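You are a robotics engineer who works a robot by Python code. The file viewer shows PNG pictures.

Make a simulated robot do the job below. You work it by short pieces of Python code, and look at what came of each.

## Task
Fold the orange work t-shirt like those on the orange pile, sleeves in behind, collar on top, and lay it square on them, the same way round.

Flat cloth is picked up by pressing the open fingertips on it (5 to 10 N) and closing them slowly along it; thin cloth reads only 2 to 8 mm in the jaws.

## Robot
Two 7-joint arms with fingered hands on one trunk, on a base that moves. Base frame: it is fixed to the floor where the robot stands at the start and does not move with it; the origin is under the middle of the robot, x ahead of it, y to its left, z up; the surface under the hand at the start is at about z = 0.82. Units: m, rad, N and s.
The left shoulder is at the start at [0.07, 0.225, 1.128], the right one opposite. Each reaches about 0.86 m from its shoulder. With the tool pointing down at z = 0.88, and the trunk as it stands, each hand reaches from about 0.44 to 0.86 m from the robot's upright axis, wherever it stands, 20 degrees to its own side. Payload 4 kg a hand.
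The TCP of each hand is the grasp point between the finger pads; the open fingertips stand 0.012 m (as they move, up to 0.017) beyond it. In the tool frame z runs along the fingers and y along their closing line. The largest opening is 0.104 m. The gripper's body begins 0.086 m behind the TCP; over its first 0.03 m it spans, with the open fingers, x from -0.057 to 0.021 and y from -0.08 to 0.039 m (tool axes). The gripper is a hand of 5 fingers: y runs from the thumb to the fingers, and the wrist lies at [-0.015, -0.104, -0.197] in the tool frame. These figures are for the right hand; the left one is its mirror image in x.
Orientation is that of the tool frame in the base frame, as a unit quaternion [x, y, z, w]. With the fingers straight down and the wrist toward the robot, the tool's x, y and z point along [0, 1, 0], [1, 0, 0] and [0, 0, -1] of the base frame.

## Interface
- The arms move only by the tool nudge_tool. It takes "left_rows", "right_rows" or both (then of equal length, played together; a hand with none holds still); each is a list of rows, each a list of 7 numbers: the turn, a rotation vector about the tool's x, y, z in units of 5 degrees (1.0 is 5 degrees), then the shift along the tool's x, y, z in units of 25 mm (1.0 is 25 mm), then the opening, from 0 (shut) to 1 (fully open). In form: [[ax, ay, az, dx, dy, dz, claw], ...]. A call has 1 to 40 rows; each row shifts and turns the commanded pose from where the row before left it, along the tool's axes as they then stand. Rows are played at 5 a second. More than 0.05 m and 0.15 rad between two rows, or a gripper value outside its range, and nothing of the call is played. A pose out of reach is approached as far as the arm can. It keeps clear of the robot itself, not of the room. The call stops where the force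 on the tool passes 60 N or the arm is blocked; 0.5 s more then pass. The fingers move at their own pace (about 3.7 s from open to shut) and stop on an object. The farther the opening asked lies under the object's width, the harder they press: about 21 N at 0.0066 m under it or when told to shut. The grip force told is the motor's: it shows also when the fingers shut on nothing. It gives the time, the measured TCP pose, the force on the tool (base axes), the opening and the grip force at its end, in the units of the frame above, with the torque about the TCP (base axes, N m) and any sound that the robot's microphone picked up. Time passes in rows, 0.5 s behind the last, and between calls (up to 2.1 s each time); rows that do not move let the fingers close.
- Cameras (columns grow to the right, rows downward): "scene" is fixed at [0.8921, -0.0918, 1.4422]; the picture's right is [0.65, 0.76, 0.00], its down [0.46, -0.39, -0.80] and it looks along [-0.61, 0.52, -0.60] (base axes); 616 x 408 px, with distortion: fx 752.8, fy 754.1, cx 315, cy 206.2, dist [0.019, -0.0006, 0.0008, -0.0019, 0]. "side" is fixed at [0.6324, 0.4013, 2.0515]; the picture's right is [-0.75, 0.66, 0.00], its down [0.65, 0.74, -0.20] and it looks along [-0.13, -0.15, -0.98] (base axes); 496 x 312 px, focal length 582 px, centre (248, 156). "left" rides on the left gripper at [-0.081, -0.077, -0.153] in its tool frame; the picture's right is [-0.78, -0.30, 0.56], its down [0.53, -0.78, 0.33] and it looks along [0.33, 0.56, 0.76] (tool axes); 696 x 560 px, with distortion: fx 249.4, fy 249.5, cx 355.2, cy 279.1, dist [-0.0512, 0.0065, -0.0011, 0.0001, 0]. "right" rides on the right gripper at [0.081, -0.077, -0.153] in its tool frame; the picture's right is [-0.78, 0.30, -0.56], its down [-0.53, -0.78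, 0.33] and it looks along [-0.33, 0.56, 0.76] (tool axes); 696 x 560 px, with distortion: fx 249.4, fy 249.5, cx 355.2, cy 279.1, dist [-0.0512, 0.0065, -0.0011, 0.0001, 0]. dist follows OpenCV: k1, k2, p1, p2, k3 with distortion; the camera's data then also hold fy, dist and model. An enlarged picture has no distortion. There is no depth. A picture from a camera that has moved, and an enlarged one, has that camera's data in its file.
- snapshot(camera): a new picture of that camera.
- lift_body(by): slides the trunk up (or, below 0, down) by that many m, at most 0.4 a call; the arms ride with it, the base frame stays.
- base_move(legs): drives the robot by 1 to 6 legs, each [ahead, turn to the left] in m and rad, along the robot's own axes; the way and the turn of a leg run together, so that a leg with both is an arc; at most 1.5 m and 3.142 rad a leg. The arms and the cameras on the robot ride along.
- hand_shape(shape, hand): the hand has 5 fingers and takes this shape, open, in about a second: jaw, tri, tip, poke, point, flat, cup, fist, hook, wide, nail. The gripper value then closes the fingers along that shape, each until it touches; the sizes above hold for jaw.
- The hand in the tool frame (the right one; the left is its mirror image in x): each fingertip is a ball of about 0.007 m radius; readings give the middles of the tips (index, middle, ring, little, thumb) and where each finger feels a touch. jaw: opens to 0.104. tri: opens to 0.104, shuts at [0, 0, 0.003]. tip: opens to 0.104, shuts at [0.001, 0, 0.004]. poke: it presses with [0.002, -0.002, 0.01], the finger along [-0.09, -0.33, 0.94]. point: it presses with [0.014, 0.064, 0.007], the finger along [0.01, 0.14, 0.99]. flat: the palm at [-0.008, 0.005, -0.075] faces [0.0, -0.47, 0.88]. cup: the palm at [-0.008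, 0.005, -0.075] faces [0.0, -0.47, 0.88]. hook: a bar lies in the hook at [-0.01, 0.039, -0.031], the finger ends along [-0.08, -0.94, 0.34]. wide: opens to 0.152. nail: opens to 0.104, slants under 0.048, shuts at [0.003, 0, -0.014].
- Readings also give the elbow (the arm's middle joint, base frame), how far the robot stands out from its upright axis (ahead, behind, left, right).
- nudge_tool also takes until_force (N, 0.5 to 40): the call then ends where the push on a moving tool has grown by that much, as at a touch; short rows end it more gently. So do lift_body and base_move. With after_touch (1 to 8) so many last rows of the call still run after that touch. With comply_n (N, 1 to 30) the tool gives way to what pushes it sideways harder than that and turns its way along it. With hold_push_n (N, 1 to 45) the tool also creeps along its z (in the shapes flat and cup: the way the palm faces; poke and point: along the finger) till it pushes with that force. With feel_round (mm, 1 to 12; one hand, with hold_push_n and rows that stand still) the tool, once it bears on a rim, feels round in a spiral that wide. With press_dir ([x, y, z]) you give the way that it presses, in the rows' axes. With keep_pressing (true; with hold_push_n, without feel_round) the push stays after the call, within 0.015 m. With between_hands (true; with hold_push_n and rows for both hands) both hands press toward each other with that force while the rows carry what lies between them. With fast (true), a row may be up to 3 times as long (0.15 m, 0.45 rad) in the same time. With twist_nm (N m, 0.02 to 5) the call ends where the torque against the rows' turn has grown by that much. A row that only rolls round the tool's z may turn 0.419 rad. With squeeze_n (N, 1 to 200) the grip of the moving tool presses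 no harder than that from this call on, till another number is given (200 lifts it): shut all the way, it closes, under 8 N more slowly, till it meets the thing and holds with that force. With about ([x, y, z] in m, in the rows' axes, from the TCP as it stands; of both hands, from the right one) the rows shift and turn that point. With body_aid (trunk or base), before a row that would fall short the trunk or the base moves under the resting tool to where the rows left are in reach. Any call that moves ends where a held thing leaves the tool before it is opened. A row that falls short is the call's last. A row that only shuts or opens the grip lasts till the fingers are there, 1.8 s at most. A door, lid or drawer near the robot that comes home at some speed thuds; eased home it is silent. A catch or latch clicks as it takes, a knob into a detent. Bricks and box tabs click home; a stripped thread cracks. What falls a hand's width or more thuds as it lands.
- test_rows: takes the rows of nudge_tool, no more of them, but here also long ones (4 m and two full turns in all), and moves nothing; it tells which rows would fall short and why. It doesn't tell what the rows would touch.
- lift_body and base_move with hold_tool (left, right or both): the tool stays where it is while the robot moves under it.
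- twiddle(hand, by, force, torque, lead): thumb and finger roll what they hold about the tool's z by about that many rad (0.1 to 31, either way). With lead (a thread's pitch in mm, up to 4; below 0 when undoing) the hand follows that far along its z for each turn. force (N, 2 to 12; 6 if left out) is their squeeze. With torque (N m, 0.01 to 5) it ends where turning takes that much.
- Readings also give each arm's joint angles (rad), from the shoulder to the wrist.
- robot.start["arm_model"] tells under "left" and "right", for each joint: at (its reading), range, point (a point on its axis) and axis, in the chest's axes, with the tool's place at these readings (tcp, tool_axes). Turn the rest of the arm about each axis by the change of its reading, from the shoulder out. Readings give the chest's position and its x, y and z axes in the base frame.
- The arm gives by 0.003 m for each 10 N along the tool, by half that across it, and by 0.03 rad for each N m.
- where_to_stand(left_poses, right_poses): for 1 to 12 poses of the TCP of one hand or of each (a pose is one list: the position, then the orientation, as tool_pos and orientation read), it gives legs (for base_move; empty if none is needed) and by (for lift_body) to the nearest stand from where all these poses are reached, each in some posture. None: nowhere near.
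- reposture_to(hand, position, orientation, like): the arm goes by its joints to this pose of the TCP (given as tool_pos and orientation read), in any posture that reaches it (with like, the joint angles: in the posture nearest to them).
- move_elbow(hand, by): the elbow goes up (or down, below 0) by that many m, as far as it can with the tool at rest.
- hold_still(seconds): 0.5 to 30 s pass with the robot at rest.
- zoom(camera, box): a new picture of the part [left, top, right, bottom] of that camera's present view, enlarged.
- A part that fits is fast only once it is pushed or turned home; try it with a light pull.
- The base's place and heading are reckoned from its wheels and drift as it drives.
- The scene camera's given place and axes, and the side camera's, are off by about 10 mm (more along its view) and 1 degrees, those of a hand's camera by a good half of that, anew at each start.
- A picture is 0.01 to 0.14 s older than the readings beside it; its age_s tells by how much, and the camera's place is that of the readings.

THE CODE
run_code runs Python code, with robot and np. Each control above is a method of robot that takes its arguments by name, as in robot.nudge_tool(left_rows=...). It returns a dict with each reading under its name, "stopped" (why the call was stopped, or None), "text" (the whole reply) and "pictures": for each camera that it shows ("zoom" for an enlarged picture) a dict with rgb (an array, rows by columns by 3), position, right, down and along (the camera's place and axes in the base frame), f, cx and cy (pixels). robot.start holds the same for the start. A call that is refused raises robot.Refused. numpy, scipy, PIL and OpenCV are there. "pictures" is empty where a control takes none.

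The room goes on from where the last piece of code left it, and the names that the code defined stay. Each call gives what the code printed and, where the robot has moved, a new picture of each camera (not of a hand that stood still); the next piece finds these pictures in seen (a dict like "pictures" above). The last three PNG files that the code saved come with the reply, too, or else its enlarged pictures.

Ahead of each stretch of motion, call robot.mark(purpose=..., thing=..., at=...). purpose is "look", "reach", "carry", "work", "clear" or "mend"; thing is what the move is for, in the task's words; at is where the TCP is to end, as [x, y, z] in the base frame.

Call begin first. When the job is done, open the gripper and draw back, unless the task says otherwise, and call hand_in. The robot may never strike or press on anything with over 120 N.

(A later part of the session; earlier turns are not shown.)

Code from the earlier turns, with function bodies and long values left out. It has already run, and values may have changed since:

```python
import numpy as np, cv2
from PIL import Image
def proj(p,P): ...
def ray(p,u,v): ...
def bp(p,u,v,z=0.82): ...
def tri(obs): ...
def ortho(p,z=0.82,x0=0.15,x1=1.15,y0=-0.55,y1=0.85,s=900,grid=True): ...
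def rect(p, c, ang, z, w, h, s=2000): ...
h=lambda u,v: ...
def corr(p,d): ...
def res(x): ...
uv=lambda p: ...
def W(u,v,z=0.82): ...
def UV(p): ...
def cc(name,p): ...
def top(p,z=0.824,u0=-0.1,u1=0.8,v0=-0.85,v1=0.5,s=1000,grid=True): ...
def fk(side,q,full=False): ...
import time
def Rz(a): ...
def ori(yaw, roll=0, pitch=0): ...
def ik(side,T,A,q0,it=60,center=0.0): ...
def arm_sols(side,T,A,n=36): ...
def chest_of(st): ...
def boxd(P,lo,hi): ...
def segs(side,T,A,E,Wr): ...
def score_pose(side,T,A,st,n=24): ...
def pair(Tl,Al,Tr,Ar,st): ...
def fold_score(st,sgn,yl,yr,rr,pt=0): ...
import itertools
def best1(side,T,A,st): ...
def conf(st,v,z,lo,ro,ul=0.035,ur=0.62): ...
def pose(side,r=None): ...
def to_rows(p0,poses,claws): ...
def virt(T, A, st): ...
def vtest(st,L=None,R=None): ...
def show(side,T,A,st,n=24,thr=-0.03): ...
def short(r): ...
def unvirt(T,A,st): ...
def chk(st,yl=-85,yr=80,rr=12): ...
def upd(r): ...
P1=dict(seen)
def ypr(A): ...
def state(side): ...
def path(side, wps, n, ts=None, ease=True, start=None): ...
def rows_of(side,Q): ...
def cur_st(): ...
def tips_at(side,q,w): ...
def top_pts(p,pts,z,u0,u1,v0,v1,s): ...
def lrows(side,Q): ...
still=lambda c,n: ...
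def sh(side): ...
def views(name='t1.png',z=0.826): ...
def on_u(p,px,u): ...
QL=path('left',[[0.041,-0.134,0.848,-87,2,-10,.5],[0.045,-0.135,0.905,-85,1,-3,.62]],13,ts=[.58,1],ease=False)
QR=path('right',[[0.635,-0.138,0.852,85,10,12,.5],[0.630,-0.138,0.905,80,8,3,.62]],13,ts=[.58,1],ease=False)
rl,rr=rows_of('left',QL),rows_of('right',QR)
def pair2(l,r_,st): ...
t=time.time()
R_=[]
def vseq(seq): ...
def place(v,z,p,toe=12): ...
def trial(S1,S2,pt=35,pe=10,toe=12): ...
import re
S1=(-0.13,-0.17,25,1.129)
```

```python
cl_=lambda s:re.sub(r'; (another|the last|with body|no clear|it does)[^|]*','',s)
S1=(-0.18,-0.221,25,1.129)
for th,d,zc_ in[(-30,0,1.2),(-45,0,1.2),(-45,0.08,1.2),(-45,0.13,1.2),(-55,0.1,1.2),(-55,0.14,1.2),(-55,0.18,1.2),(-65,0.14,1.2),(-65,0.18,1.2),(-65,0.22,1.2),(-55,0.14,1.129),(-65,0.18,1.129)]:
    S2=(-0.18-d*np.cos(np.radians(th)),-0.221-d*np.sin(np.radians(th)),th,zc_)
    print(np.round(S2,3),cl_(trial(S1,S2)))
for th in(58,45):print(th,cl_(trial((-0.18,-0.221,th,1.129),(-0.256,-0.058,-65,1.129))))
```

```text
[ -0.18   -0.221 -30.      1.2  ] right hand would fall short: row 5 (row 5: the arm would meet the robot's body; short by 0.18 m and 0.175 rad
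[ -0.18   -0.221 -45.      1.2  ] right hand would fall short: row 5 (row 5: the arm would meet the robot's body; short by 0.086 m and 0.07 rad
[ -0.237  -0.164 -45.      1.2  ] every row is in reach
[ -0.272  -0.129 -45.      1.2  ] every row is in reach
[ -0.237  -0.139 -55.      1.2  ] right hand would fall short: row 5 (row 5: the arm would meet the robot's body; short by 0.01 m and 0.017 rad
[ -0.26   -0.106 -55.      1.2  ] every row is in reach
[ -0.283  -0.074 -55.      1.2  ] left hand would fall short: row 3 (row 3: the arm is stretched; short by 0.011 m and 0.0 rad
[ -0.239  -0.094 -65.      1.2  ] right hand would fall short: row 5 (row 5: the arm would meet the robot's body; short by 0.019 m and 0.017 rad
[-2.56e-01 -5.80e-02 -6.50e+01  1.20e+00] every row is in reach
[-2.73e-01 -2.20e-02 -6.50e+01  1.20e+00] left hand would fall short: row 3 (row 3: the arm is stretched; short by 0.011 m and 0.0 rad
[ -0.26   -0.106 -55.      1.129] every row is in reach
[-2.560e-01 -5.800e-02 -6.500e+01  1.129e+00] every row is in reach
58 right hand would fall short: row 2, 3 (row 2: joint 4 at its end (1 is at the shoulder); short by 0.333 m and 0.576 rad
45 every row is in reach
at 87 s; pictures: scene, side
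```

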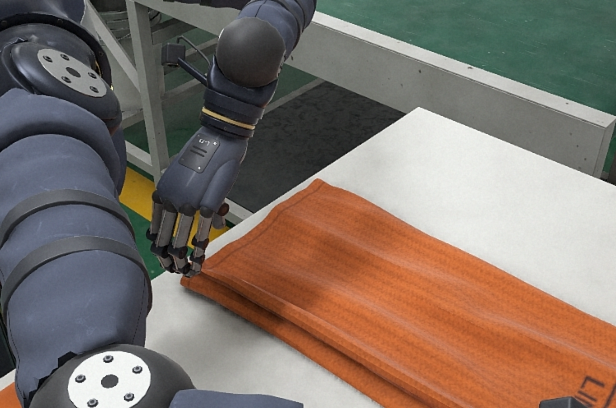

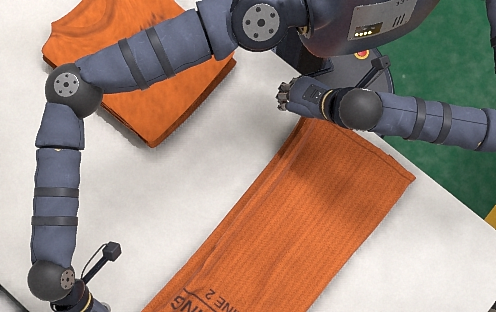

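```python
robot.mark(purpose='reach',thing='orange work t-shirt, both edges at half its length',at=[float(x) for x in W(0.328,0.105,0.84)])
QL=path('left',[[0.2,0.03,0.905,-48,0,0,.7],[0.326,0.107,0.878,-10,0,1.5,.77]],18,ts=[.5,1])
QR=path('right',[[0.47,-0.125,0.905,45,4,2,.7],[0.326,-0.097,0.878,10,0,1.5,.77]],18,ts=[.5,1])
rl,rr=rows_of('left',QL),rows_of('right',QR)
t=short(robot.test_rows(left_rows=rl,right_rows=rr));print(t)
if 'every row' in t:
    r=upd(robot.nudge_tool(left_rows=rl,right_rows=rr))
    if r['stopped'] is None: r=upd(robot.base_move(legs=[[0,float(np.radians(-33))]],hold_tool='both'))
    print(state('left').round(3),state('right').round(3),np.round(cur_st(),3))
    views(z=0.83)
```

```text
left 18 max step 0.030 m 0.096 rad
right 18 max step 0.022 m 0.089 rad
every row is in reach
t 91.0 stopped None
left uvz [0.3256 0.1078 0.878 ] F [-1.3, -0.6, 1.0] w 0.0812 g 0.1 q [1.424, -0.223, -1.534, 0.958, 1.419, -0.874, -0.005]
right uvz [ 0.3266 -0.0958  0.879 ] F [-2.4, -1.2, -0.4] w 0.0808 g 0.1 q [0.658, 1.428, -0.874, 2.51, 0.691, -1.733, 1.833]
base [-0.1744 -0.2218] 57.6 chest z 1.1301
t 96.6 stopped None
left uvz [0.3241 0.1109 0.8779] F [0.2, -0.9, 0.8] w 0.0812 g 0.0 q [1.456, 0.674, -1.587, 1.698, 1.134, -0.892, 0.553]
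right uvz [ 0.3257 -0.0942  0.8787] F [-0.2, 0.0, -0.4] w 0.0808 g 0.0 q [1.019, 0.517, -1.138, 2.058, 0.496, -1.866, 1.405]
base [-0.1788 -0.2218] 25.3 chest z 1.1292
[ 0.324  0.111  0.878 -9.471  0.067  1.702  0.781] [ 0.326 -0.094  0.879 10.468  0.28   1.185  0.777] [-0.18  -0.221 25.188  1.129]
at 97 s; pictures: scene, right, left, side, t1.png
```

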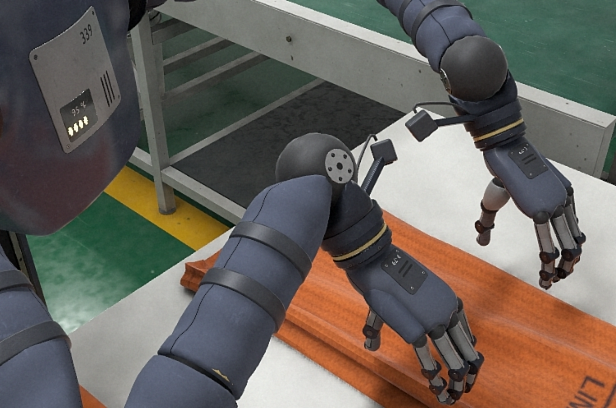

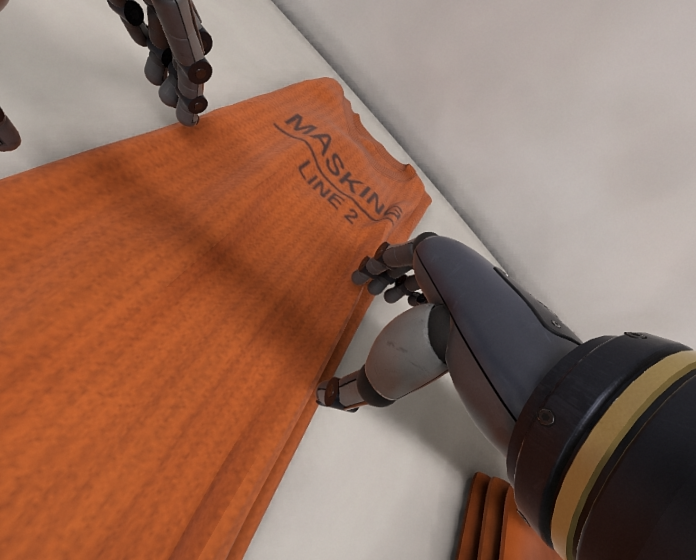

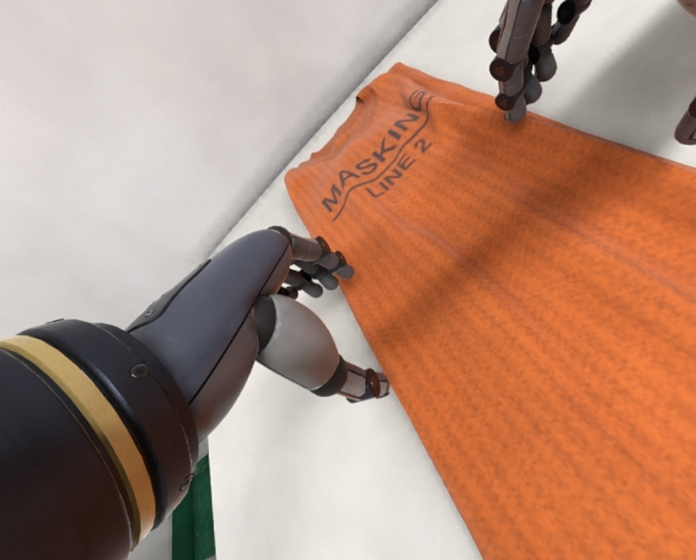

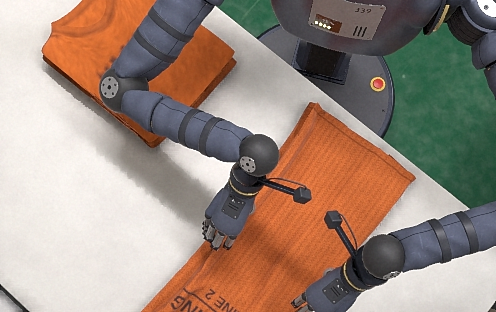

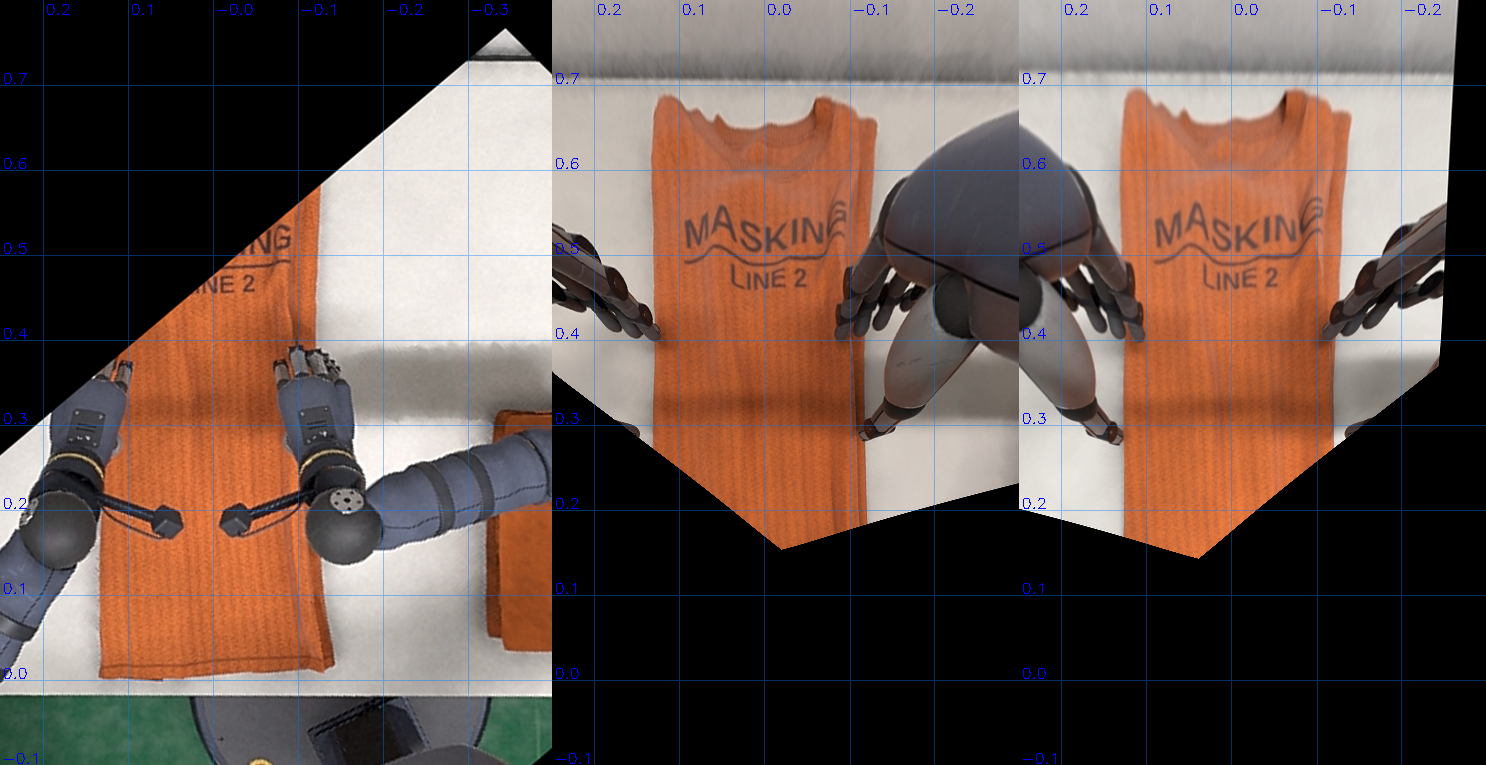

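```python
z=robot.zoom(camera='scene',box=[170,240,430,408]);Image.fromarray(z['pictures']['zoom']['rgb']).resize((1232,816),Image.LANCZOS).save('t2.png')
z=robot.zoom(camera='right',box=[200,170,460,560]);Image.fromarray(z['pictures']['zoom']['rgb']).save('t3.png')
gL=[0.328,0.104,0.84,-8,0,1.5];gR=[0.328,-0.094,0.84,8,0,1.5]
pts=np.vstack([tips_at('left',gL,.08),tips_at('right',gR,.08)])
a=top_pts(cc('right',seen['right']),pts,0.832,0.2,0.5,-0.2,0.2,1700);b=top_pts(cc('left',seen['left']),pts,0.832,0.2,0.5,-0.2,0.2,1700)
Image.fromarray(np.hstack([a,b])).save('t1.png')
```

```text
at 97 s; pictures: t2.png, t3.png, t1.png
```

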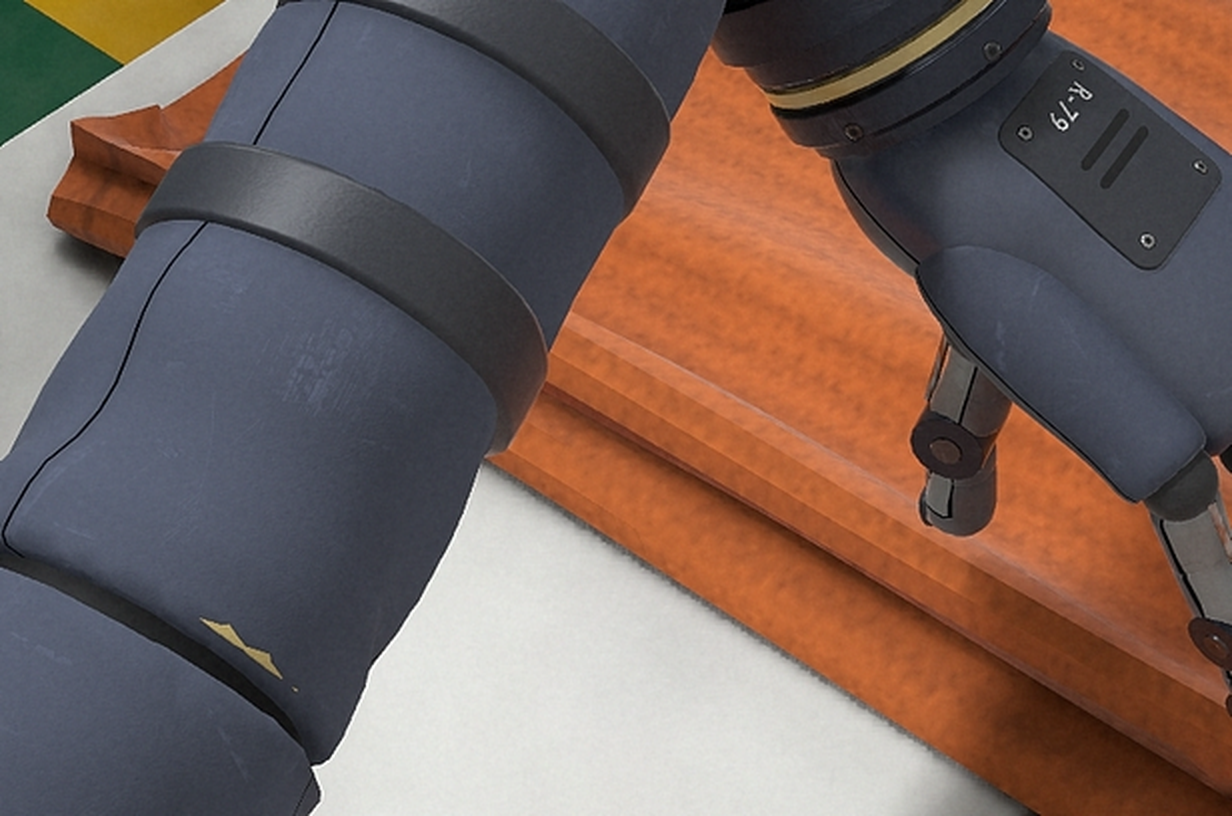

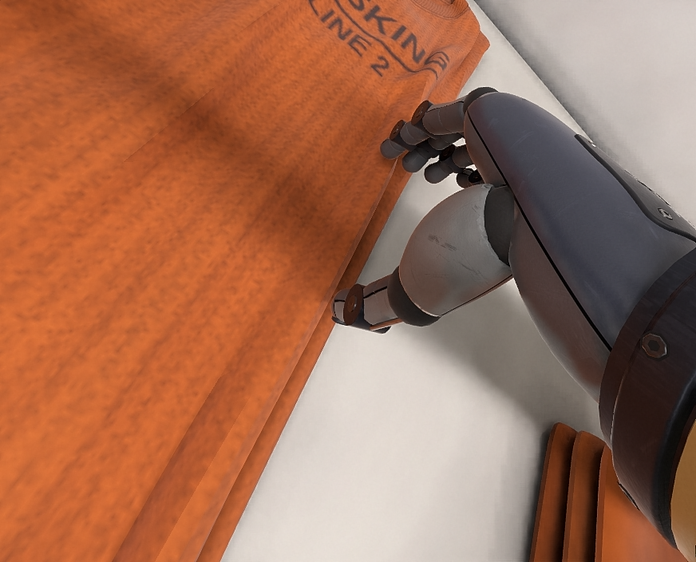

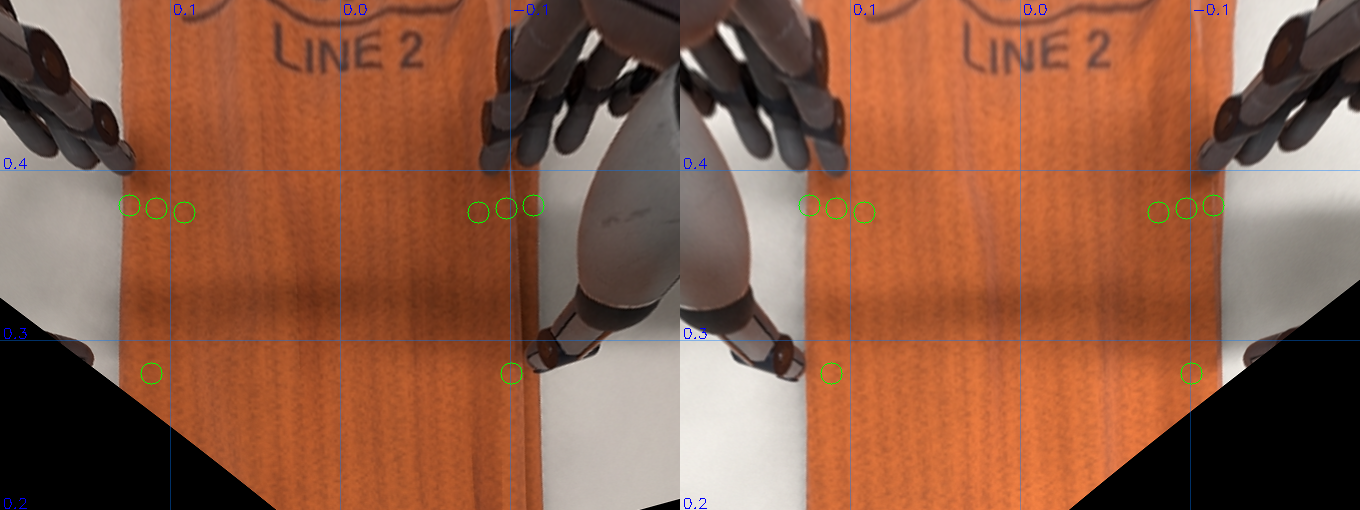

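```python
QL=path('left',[[0.327,0.104,0.843,-8,0,1.5,.77]],7);QR=path('right',[[0.327,-0.092,0.848,8,0,1.5,.77]],7)
QL[:,6]=.77;QR[:,6]=.77
rl,rr=rows_of('left',QL),rows_of('right',QR)
t=short(robot.test_rows(left_rows=rl,right_rows=rr));print(t)
if 'every row' in t:
    r=upd(robot.nudge_tool(left_rows=rl,right_rows=rr))
    robot.mark(purpose='work',thing='orange work t-shirt, pinch across its middle',at=[float(x) for x in W(0.327,0.104,0.837)])
    n=18;cl=np.linspace(.77,0,n+1)[1:]
    rows=still(.77,10)+[[0,0,0,0,0,0,float(c)] for c in cl]+still(0,3)
    r=upd(robot.nudge_tool(left_rows=rows,right_rows=rows,hold_push_n=9))
    print(r['left_fingertips'],r['right_fingertips'])
    z=robot.zoom(camera='left',box=[280,230,460,410]);Image.fromarray(z['pictures']['zoom']['rgb']).save('t2.png')
    z=robot.zoom(camera='right',box=[260,230,440,410]);Image.fromarray(z['pictures']['zoom']['rgb']).save('t3.png')
    views(z=0.83)
```

```text
left 7 max step 0.007 m 0.005 rad
right 7 max step 0.006 m 0.008 rad
every row is in reach
t 98.3 stopped None
left uvz [0.3269 0.1037 0.8435] F [0.9, 0.3, 1.0] w 0.0812 g 0.0 q [1.389, 0.642, -1.6, 1.674, 1.035, -0.864, 0.625]
right uvz [ 0.3269 -0.0926  0.8482] F [-1.5, 1.1, -0.1] w 0.0808 g 0.0 q [0.965, 0.508, -1.173, 2.021, 0.422, -1.833, 1.449]
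base [-0.1788 -0.2218] 25.3 chest z 1.1292
t 111.2 stopped None
left uvz [0.3276 0.1032 0.8336] F [1.2, -0.1, 9.1] w 0.0131 g 20.8 q [1.361, 0.639, -1.599, 1.662, 1.005, -0.84, 0.63]
right uvz [ 0.3274 -0.0909  0.8349] F [-0.7, 0.6, 12.7] w 0.0124 g 21.1 q [0.937, 0.508, -1.185, 2.004, 0.38, -1.798, 1.45]
base [-0.1788 -0.2218] 25.3 chest z 1.1292
[[-0.0068, 0.0131, 0.0037], [0.0106, 0.0151, 0.0032], [0.0281, 0.01, 0.0009], [0.0436, 0.0116, -0.012], [-0.0015, -0.0055, 0.0001]] [[0.0053, 0.0144, 0.0051], [-0.0112, 0.0139, 0.0021], [-0.0282, 0.0114, 0.0006], [-0.0433, 0.0118, -0.0125], [0.002, -0.0059, 0.0008]]
at 111 s; pictures: scene, right, left, side, t2.png, t3.png, t1.png
```

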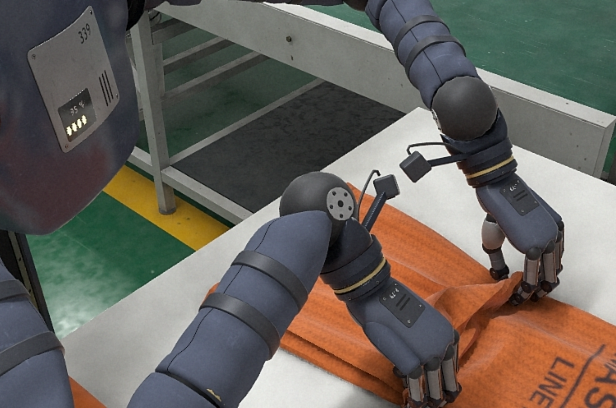

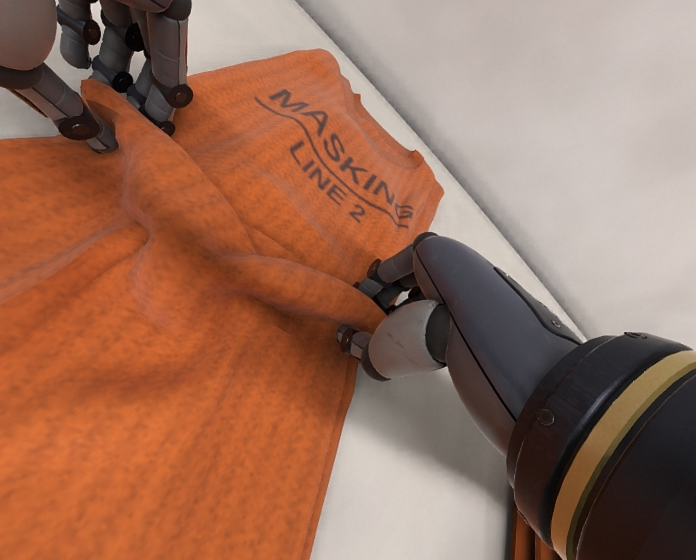

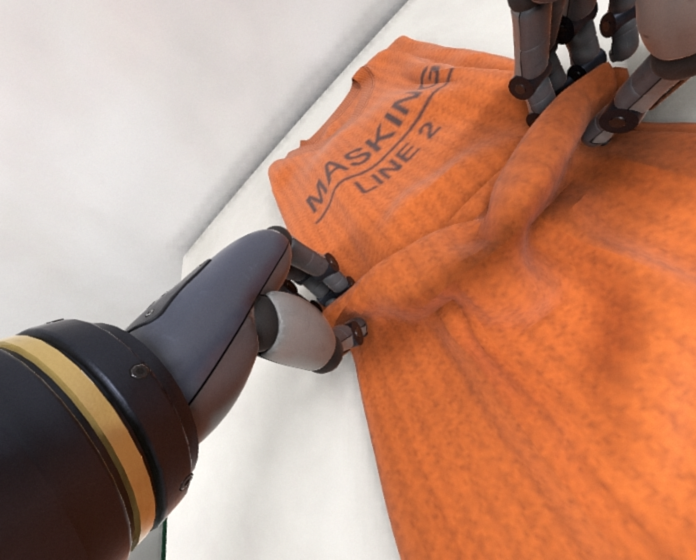

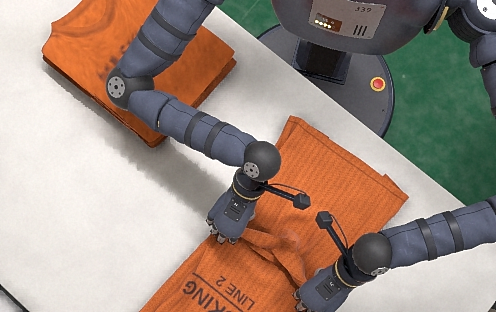

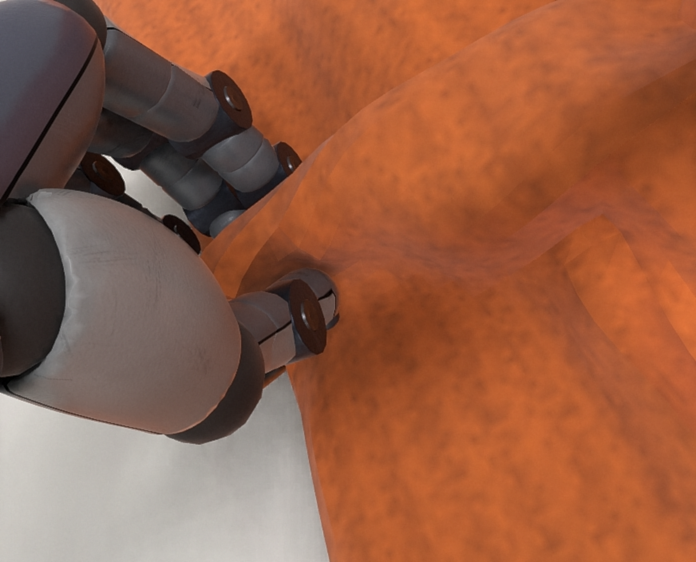

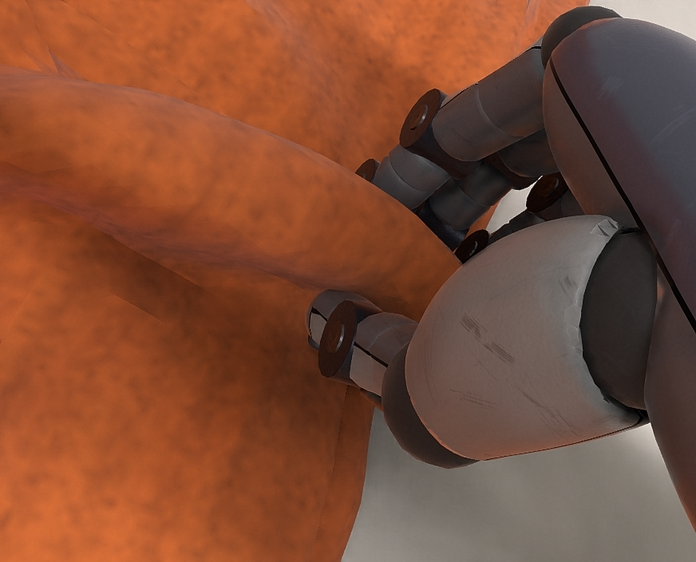

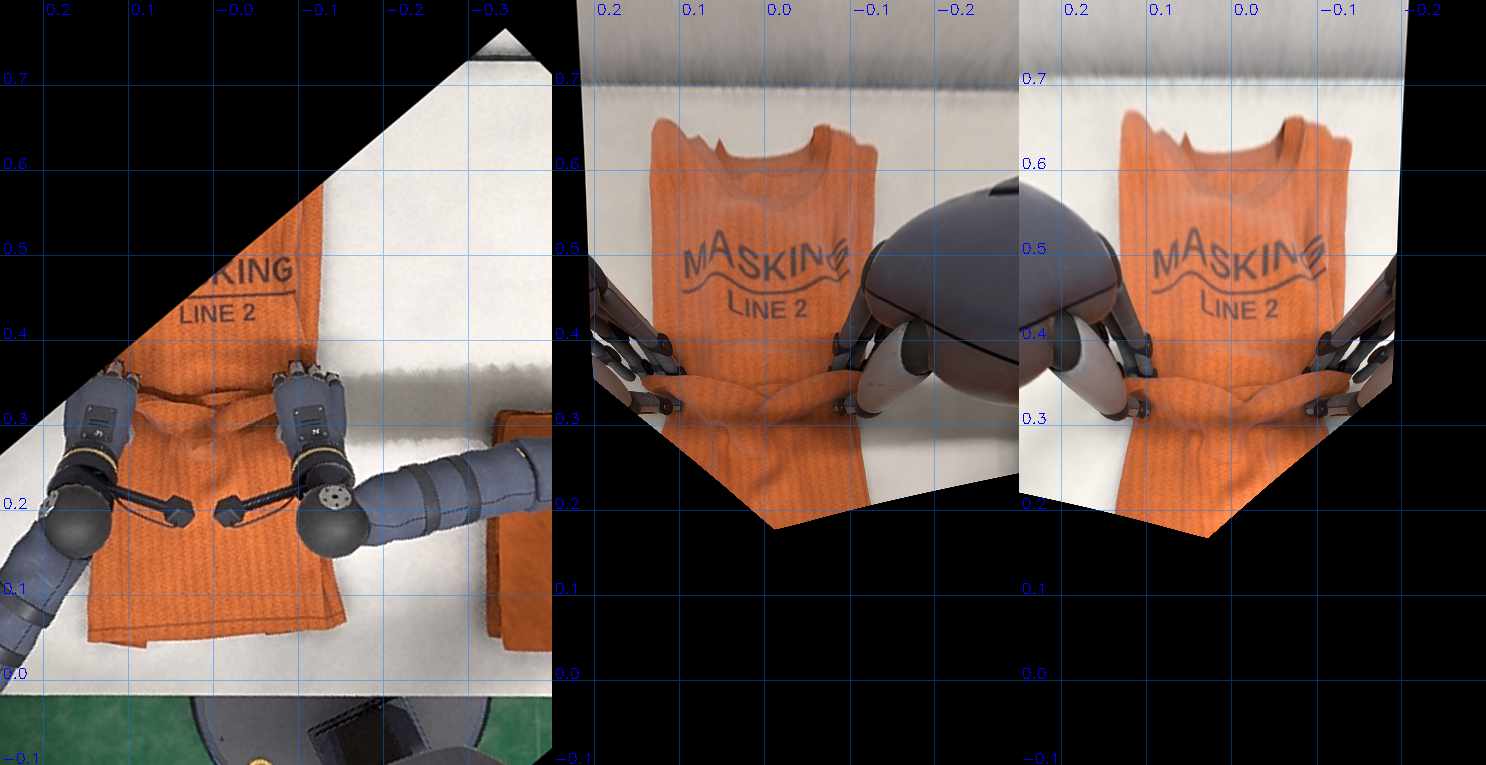

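```python
robot.mark(purpose='work',thing='orange work t-shirt, fold in half by lifting its middle',at=[float(x) for x in W(0.335,0.112,1.225)])
QL=path('left',[[0.329,0.111,0.93,-4,0,3,0],[0.335,0.113,1.225,-4,0,20,0]],30,ts=[.25,1],start=sh('left'))
QR=path('right',[[0.329,-0.099,0.93,4,0,3,0],[0.335,-0.101,1.225,4,0,20,0]],30,ts=[.25,1],start=sh('right'))
rl,rr=rows_of('left',QL),rows_of('right',QR)
t=short(robot.test_rows(left_rows=rl,right_rows=rr));print(t)
if 'every row' in t: r=upd(robot.nudge_tool(left_rows=rl,right_rows=rr))
```

```text
left 30 max step 0.017 m 0.019 rad
right 30 max step 0.017 m 0.019 rad
every row is in reach
t 117.7 stopped None
left uvz [0.3402 0.1115 1.2179] F [-0.4, 0.1, -1.9] w 0.0079 g 20.9 q [1.894, 0.628, -1.264, 1.593, 1.375, -1.199, 0.538]
right uvz [ 0.3383 -0.0997  1.2181] F [-0.5, 1.3, -2.4] w 0.0097 g 21.8 q [2.328, 0.497, -1.655, 1.881, 1.299, -1.759, 1.609]
base [-0.1788 -0.2218] 25.3 chest z 1.1295
at 118 s; pictures: scene, right, left, side
```

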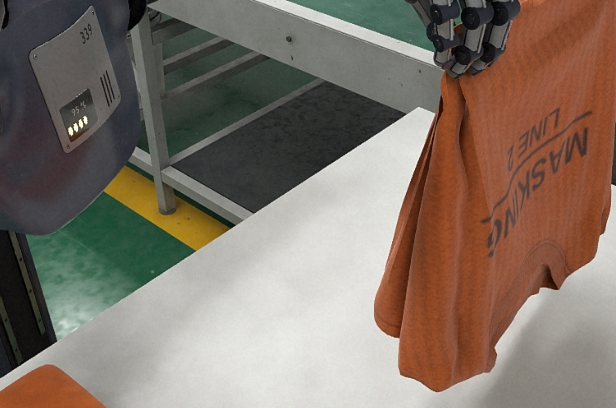

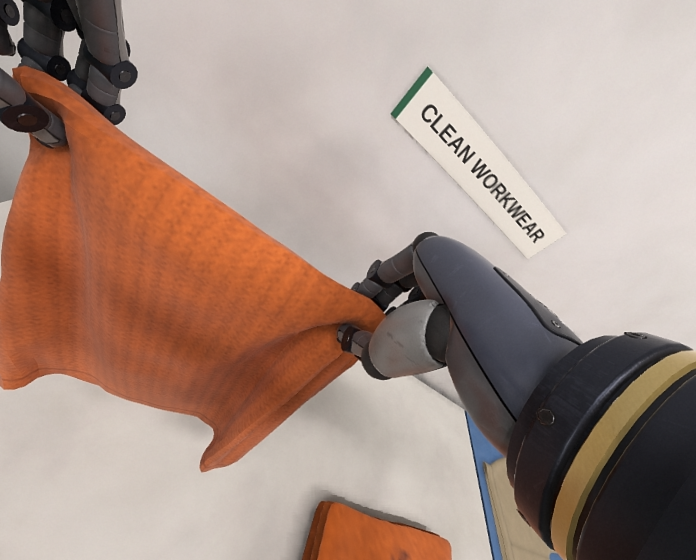

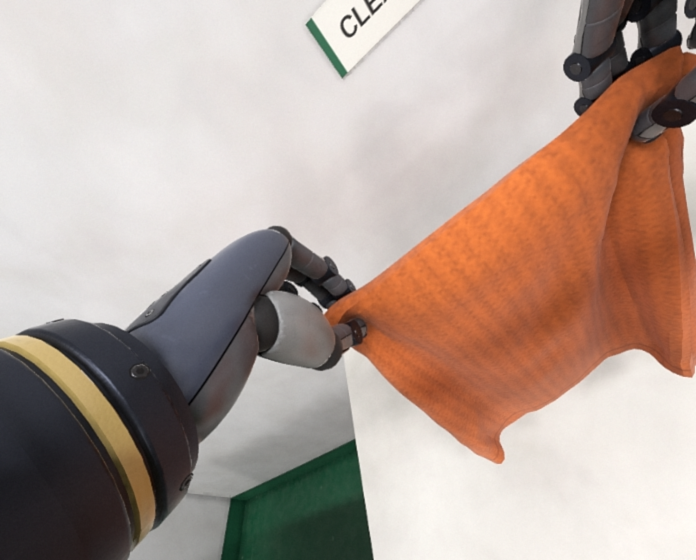

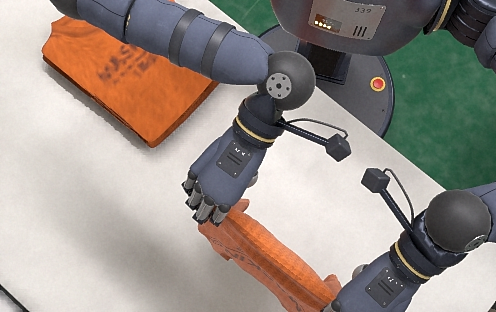

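```python
rc,lc,sc,sd=[cc(k,seen[k]) for k in('right','left','scene','side')]
for n_,o in dict(hemR=[(rc,202,470),(lc,692,375)],hemL=[(rc,5,387),(lc,500,462)],hemmid=[(rc,212,432),(lc,640,349)]).items():
    X,e=tri(o);print(n_,UV(X).round(3),np.round(e,3),proj(sc,X).round(0))
for px in[(437,391),(400,372),(492,368),(560,287),(598,255),(392,336)]:
    print(px,[on_u(sc,px,u).round(3) for u in(0.33,0.36,0.39)])
z=robot.zoom(camera='scene',box=[340,150,616,408]);Image.fromarray(z['pictures']['zoom']['rgb']).resize((1232,816),Image.LANCZOS).save('t2.png')
z=robot.zoom(camera='side',box=[170,180,360,312]);Image.fromarray(z['pictures']['zoom']['rgb']).resize((992,624),Image.LANCZOS).save('t3.png')
```

```text
hemR [ 0.273 -0.089  0.984] [0.001 0.001] [388. 256.]
hemL [0.278 0.11  0.955] [0.002 0.002] [497. 190.]
hemmid [ 0.31  -0.08   0.981] [0.001 0.001] [426. 271.]
(437, 391) [array([ 0.33 , -0.061,  0.813]), array([ 0.36 , -0.12 ,  0.891]), array([ 0.39 , -0.179,  0.968])]
(400, 372) [array([ 0.33 , -0.139,  0.91 ]), array([ 0.36 , -0.188,  0.976]), array([ 0.39 , -0.237,  1.041])]
(492, 368) [array([0.33 , 0.072, 0.735]), array([ 0.36 , -0.003,  0.822]), array([ 0.39 , -0.078,  0.909])]
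(560, 287) [array([0.33 , 0.244, 0.749]), array([0.36 , 0.148, 0.834]), array([0.39 , 0.052, 0.92 ])]
(598, 255) [array([0.33 , 0.377, 0.721]), array([0.36 , 0.264, 0.81 ]), array([0.39 , 0.151, 0.899])]
(392, 336) [array([ 0.33 , -0.158,  0.972]), array([ 0.36 , -0.205,  1.03 ]), array([ 0.39 , -0.251,  1.088])]
at 119 s; pictures: t2.png, t3.png
```

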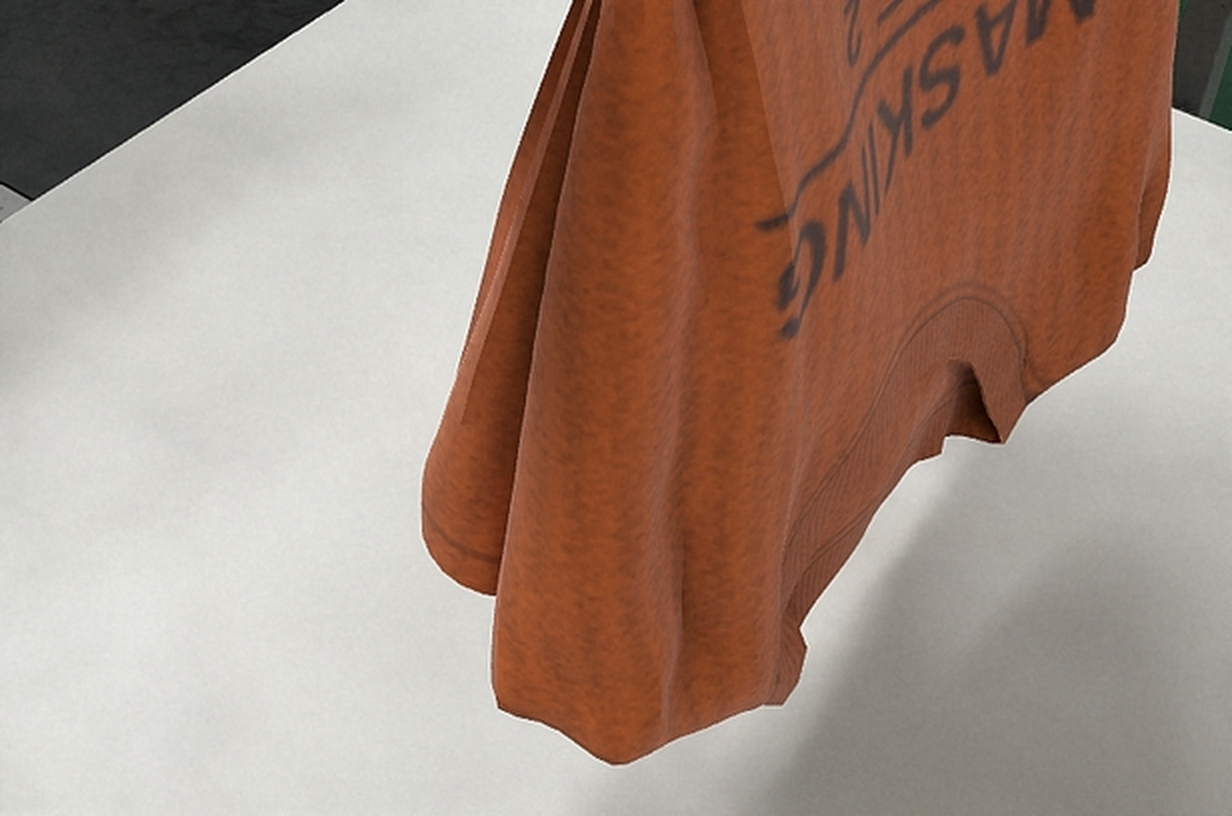

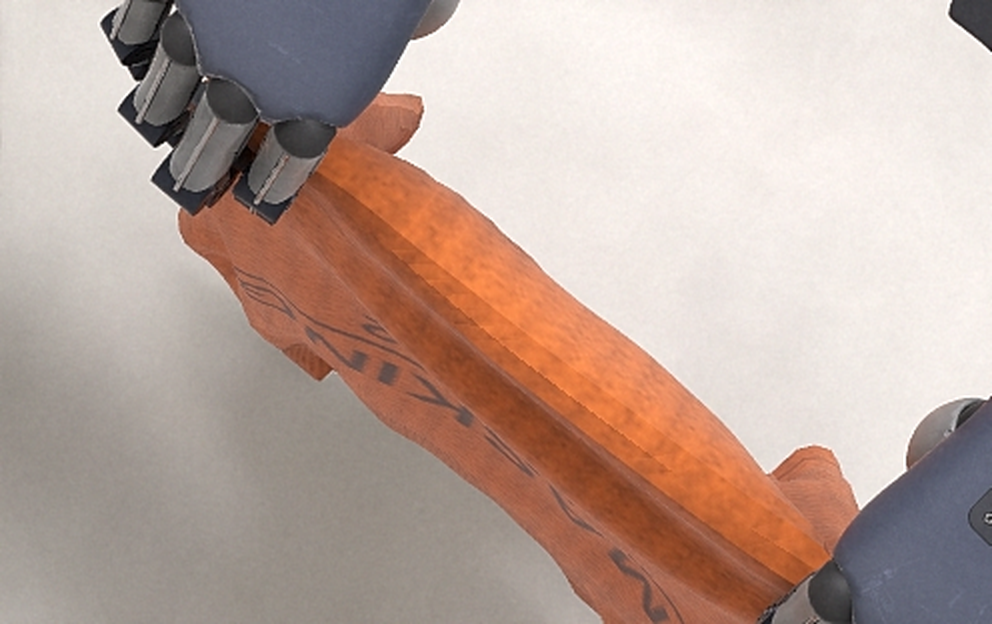

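```python
robot.mark(purpose='carry',thing='orange work t-shirt, to the orange pile',at=[float(x) for x in W(0.285,-0.70,1.24)])
r=upd(robot.lift_body(by=0.04))
r=upd(robot.base_move(legs=[[0,float(np.radians(-73))],[-0.11,0]]))
print(state('left').round(3),state('right').round(3),np.round(cur_st(),3))
```

```text
t 119.9 stopped None
left uvz [0.3409 0.1122 1.2568] F [0.0, -1.8, -0.6] w 0.0079 g 20.7 q [1.902, 0.63, -1.278, 1.592, 1.382, -1.192, 0.538]
right uvz [ 0.3391 -0.0992  1.2573] F [-1.0, 2.6, -2.9] w 0.0097 g 20.7 q [2.335, 0.496, -1.662, 1.878, 1.304, -1.754, 1.607]
base [-0.1788 -0.2218] 25.3 chest z 1.1685
t 124.8 stopped None
left uvz [ 0.2188 -0.5387  1.2572] F [-1.5, -0.8, -0.7] w 0.0079 g 21.1 q [1.902, 0.632, -1.276, 1.595, 1.377, -1.19, 0.541]
right uvz [ 0.0163 -0.5999  1.2575] F [3.5, 2.3, -2.1] w 0.009 g 20.7 q [2.335, 0.494, -1.66, 1.874, 1.306, -1.759, 1.609]
base [-0.2547 -0.1403] -47.4 chest z 1.1685
[ 2.1900e-01 -5.3900e-01  1.2570e+00 -7.6943e+01 -3.6100e-01  1.9047e+01
  7.6000e-02] [ 1.6000e-02 -6.0000e-01  1.2580e+00 -6.8946e+01  2.5400e-01  1.9465e+01
  8.7000e-02] [ -0.253  -0.141 -47.571   1.168]
at 125 s; pictures: scene, right, left, side
```

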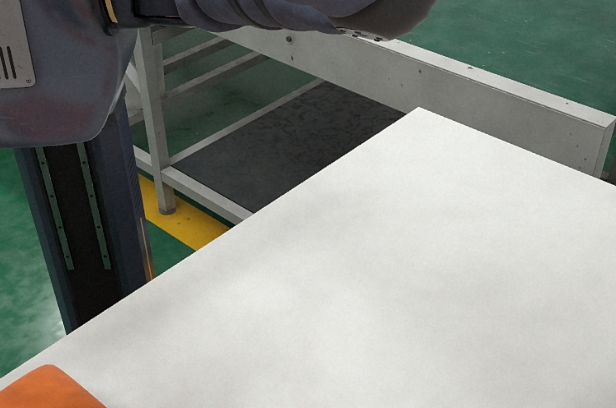

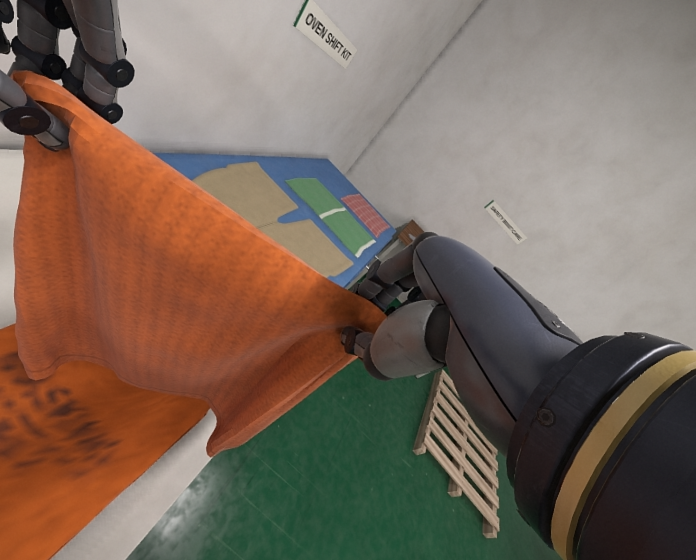

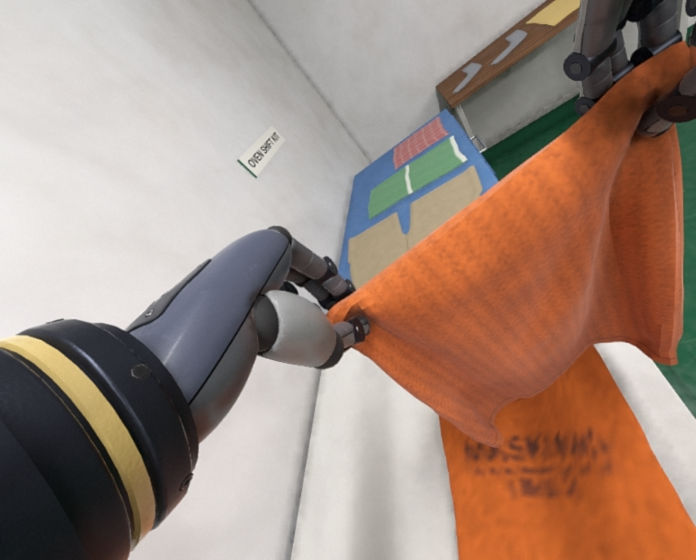

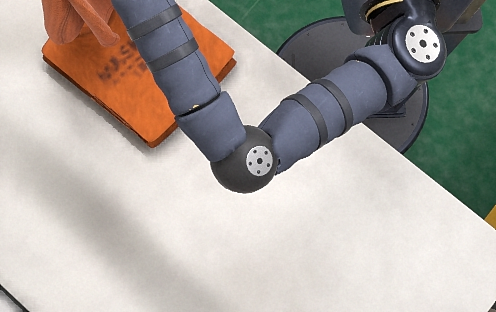

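```python
PS={k:robot.snapshot(camera=k)['pictures'][k] for k in('right','left')}
ims=[top(cc('side',P1['side']),0.872,-0.1,0.45,-0.8,-0.25,950)]+[top(cc(k,PS[k]),0.872,-0.1,0.45,-0.8,-0.25,950) for k in('right','left')]
Image.fromarray(np.hstack(ims)).save('t1.png')
ims=[top(cc('right',P1['right']),0.872,-0.1,0.45,-0.8,-0.25,950)]+[top(cc(k,PS[k]),0.82,-0.1,0.45,-0.95,-0.4,950) for k in('right','left')]
Image.fromarray(np.hstack(ims)).save('t2.png')
```

```text
at 127 s; pictures: t1.png, t2.png
```

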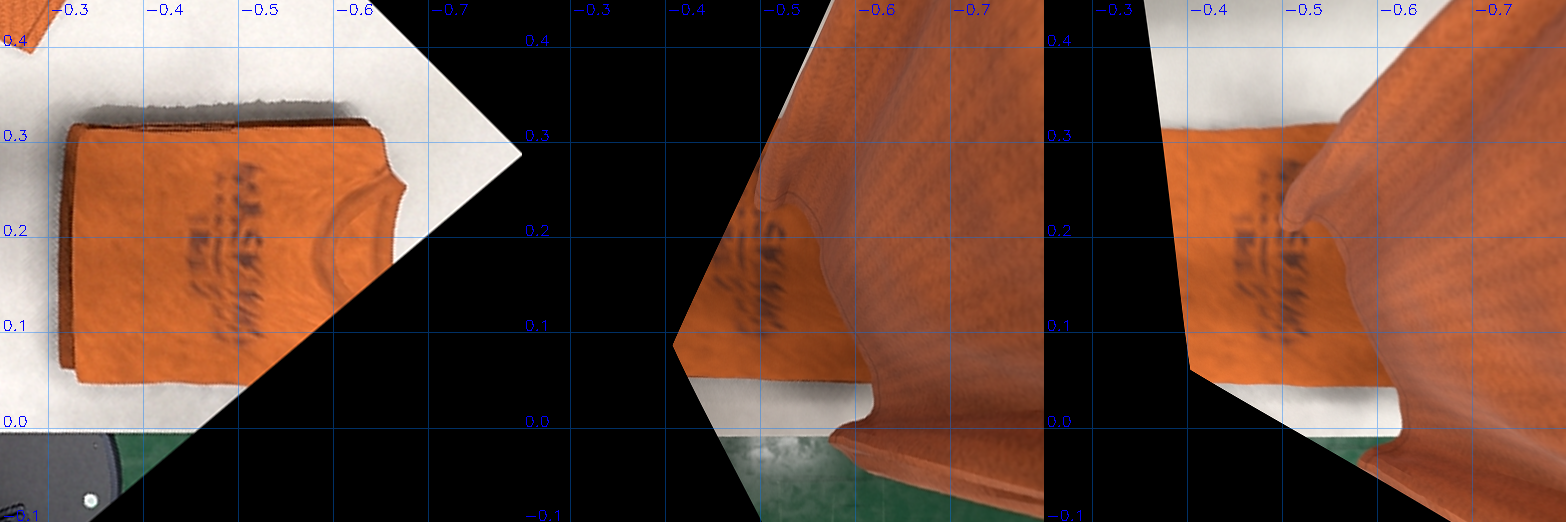

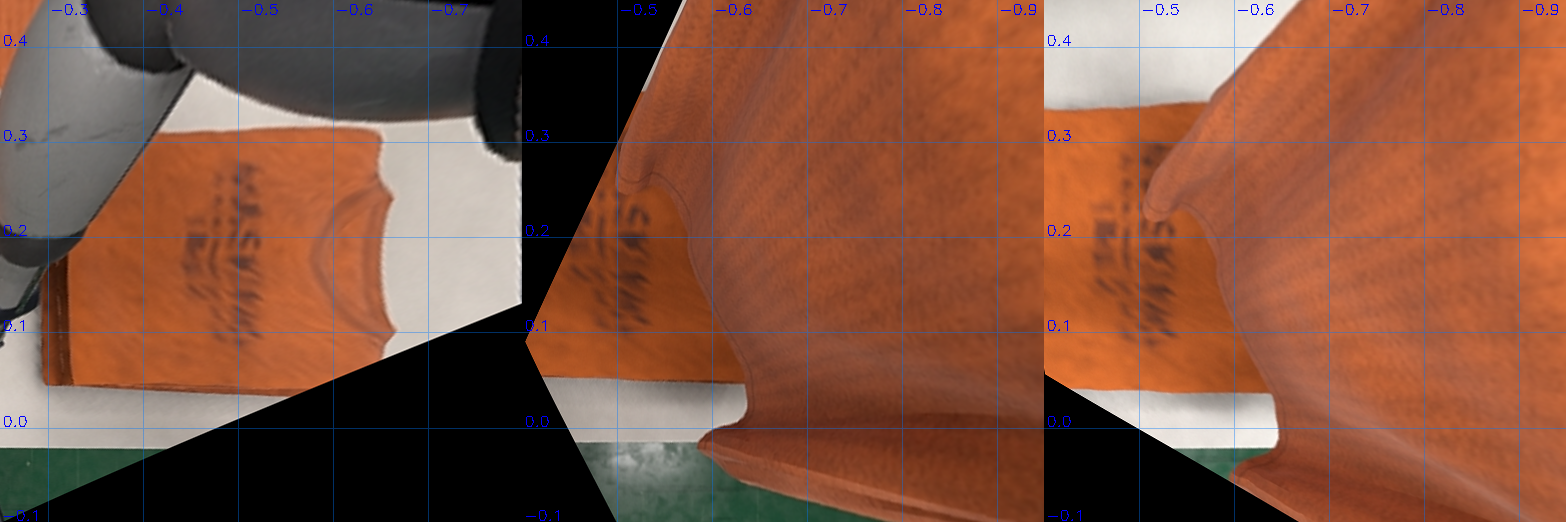

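```python
uL,uR=0.287,0.075
def lay_wps(u,yaw): return [[u,-0.660,1.170,yaw,0,26,0],[u,-0.388,0.930,yaw,0,18,0],[u,-0.362,0.912,yaw,0,18,0]]
A_L=[uL,-0.688,1.232,-94,0,28,0];A_R=[uR,-0.688,1.232,-86,0,28,0]
QL=path('left',[[0.262,-0.635,1.255,-88,0,24,0],A_L],18,ts=[.6,1],start=sh('left'))
QR=path('right',[[0.053,-0.657,1.255,-80,0,24,0],A_R],18,ts=[.6,1],start=sh('right'))
print('sep',np.linalg.norm(QL[:,:3]-QR[:,:3],axis=1).round(3))
QL2=path('left',lay_wps(uL,-94)+[[uL,-0.335,0.905,-94,0,18,.5]],20,ts=[.15,.85,.93,1],start=A_L);QR2=path('right',lay_wps(uR,-86)+[[uR,-0.335,0.905,-86,0,18,.5]],20,ts=[.15,.85,.93,1],start=A_R)
t=short(robot.test_rows(left_rows=rows_of('left',np.vstack([QL,QL2])),right_rows=rows_of('right',np.vstack([QR,QR2]))));print(t)
if 'every row' in t:
    r=upd(robot.nudge_tool(left_rows=rows_of('left',QL),right_rows=rows_of('right',QR)))
```

```text
sep [0.211 0.211 0.211 0.21  0.21  0.21  0.21  0.21  0.21  0.21  0.21  0.211
 0.211 0.211 0.211 0.212 0.212 0.212]
left 38 max step 0.037 m 0.025 rad
right 38 max step 0.037 m 0.024 rad
right hand would fall short: row 35, 36, 37, 38 (row 35: the arm would meet the robot's body; short by 0.006 m and 0.0 rad; no clear posture reaches the last pose from here; it does with the base -0.1 m ahead and 0.0 to the left; it does with the tool turned by [0.262, 0.052, 0.0] rad about the base axes; with body_aid the robot looks for a place from which the rows are in reach)
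at 128 s; pictures: scene, side
```

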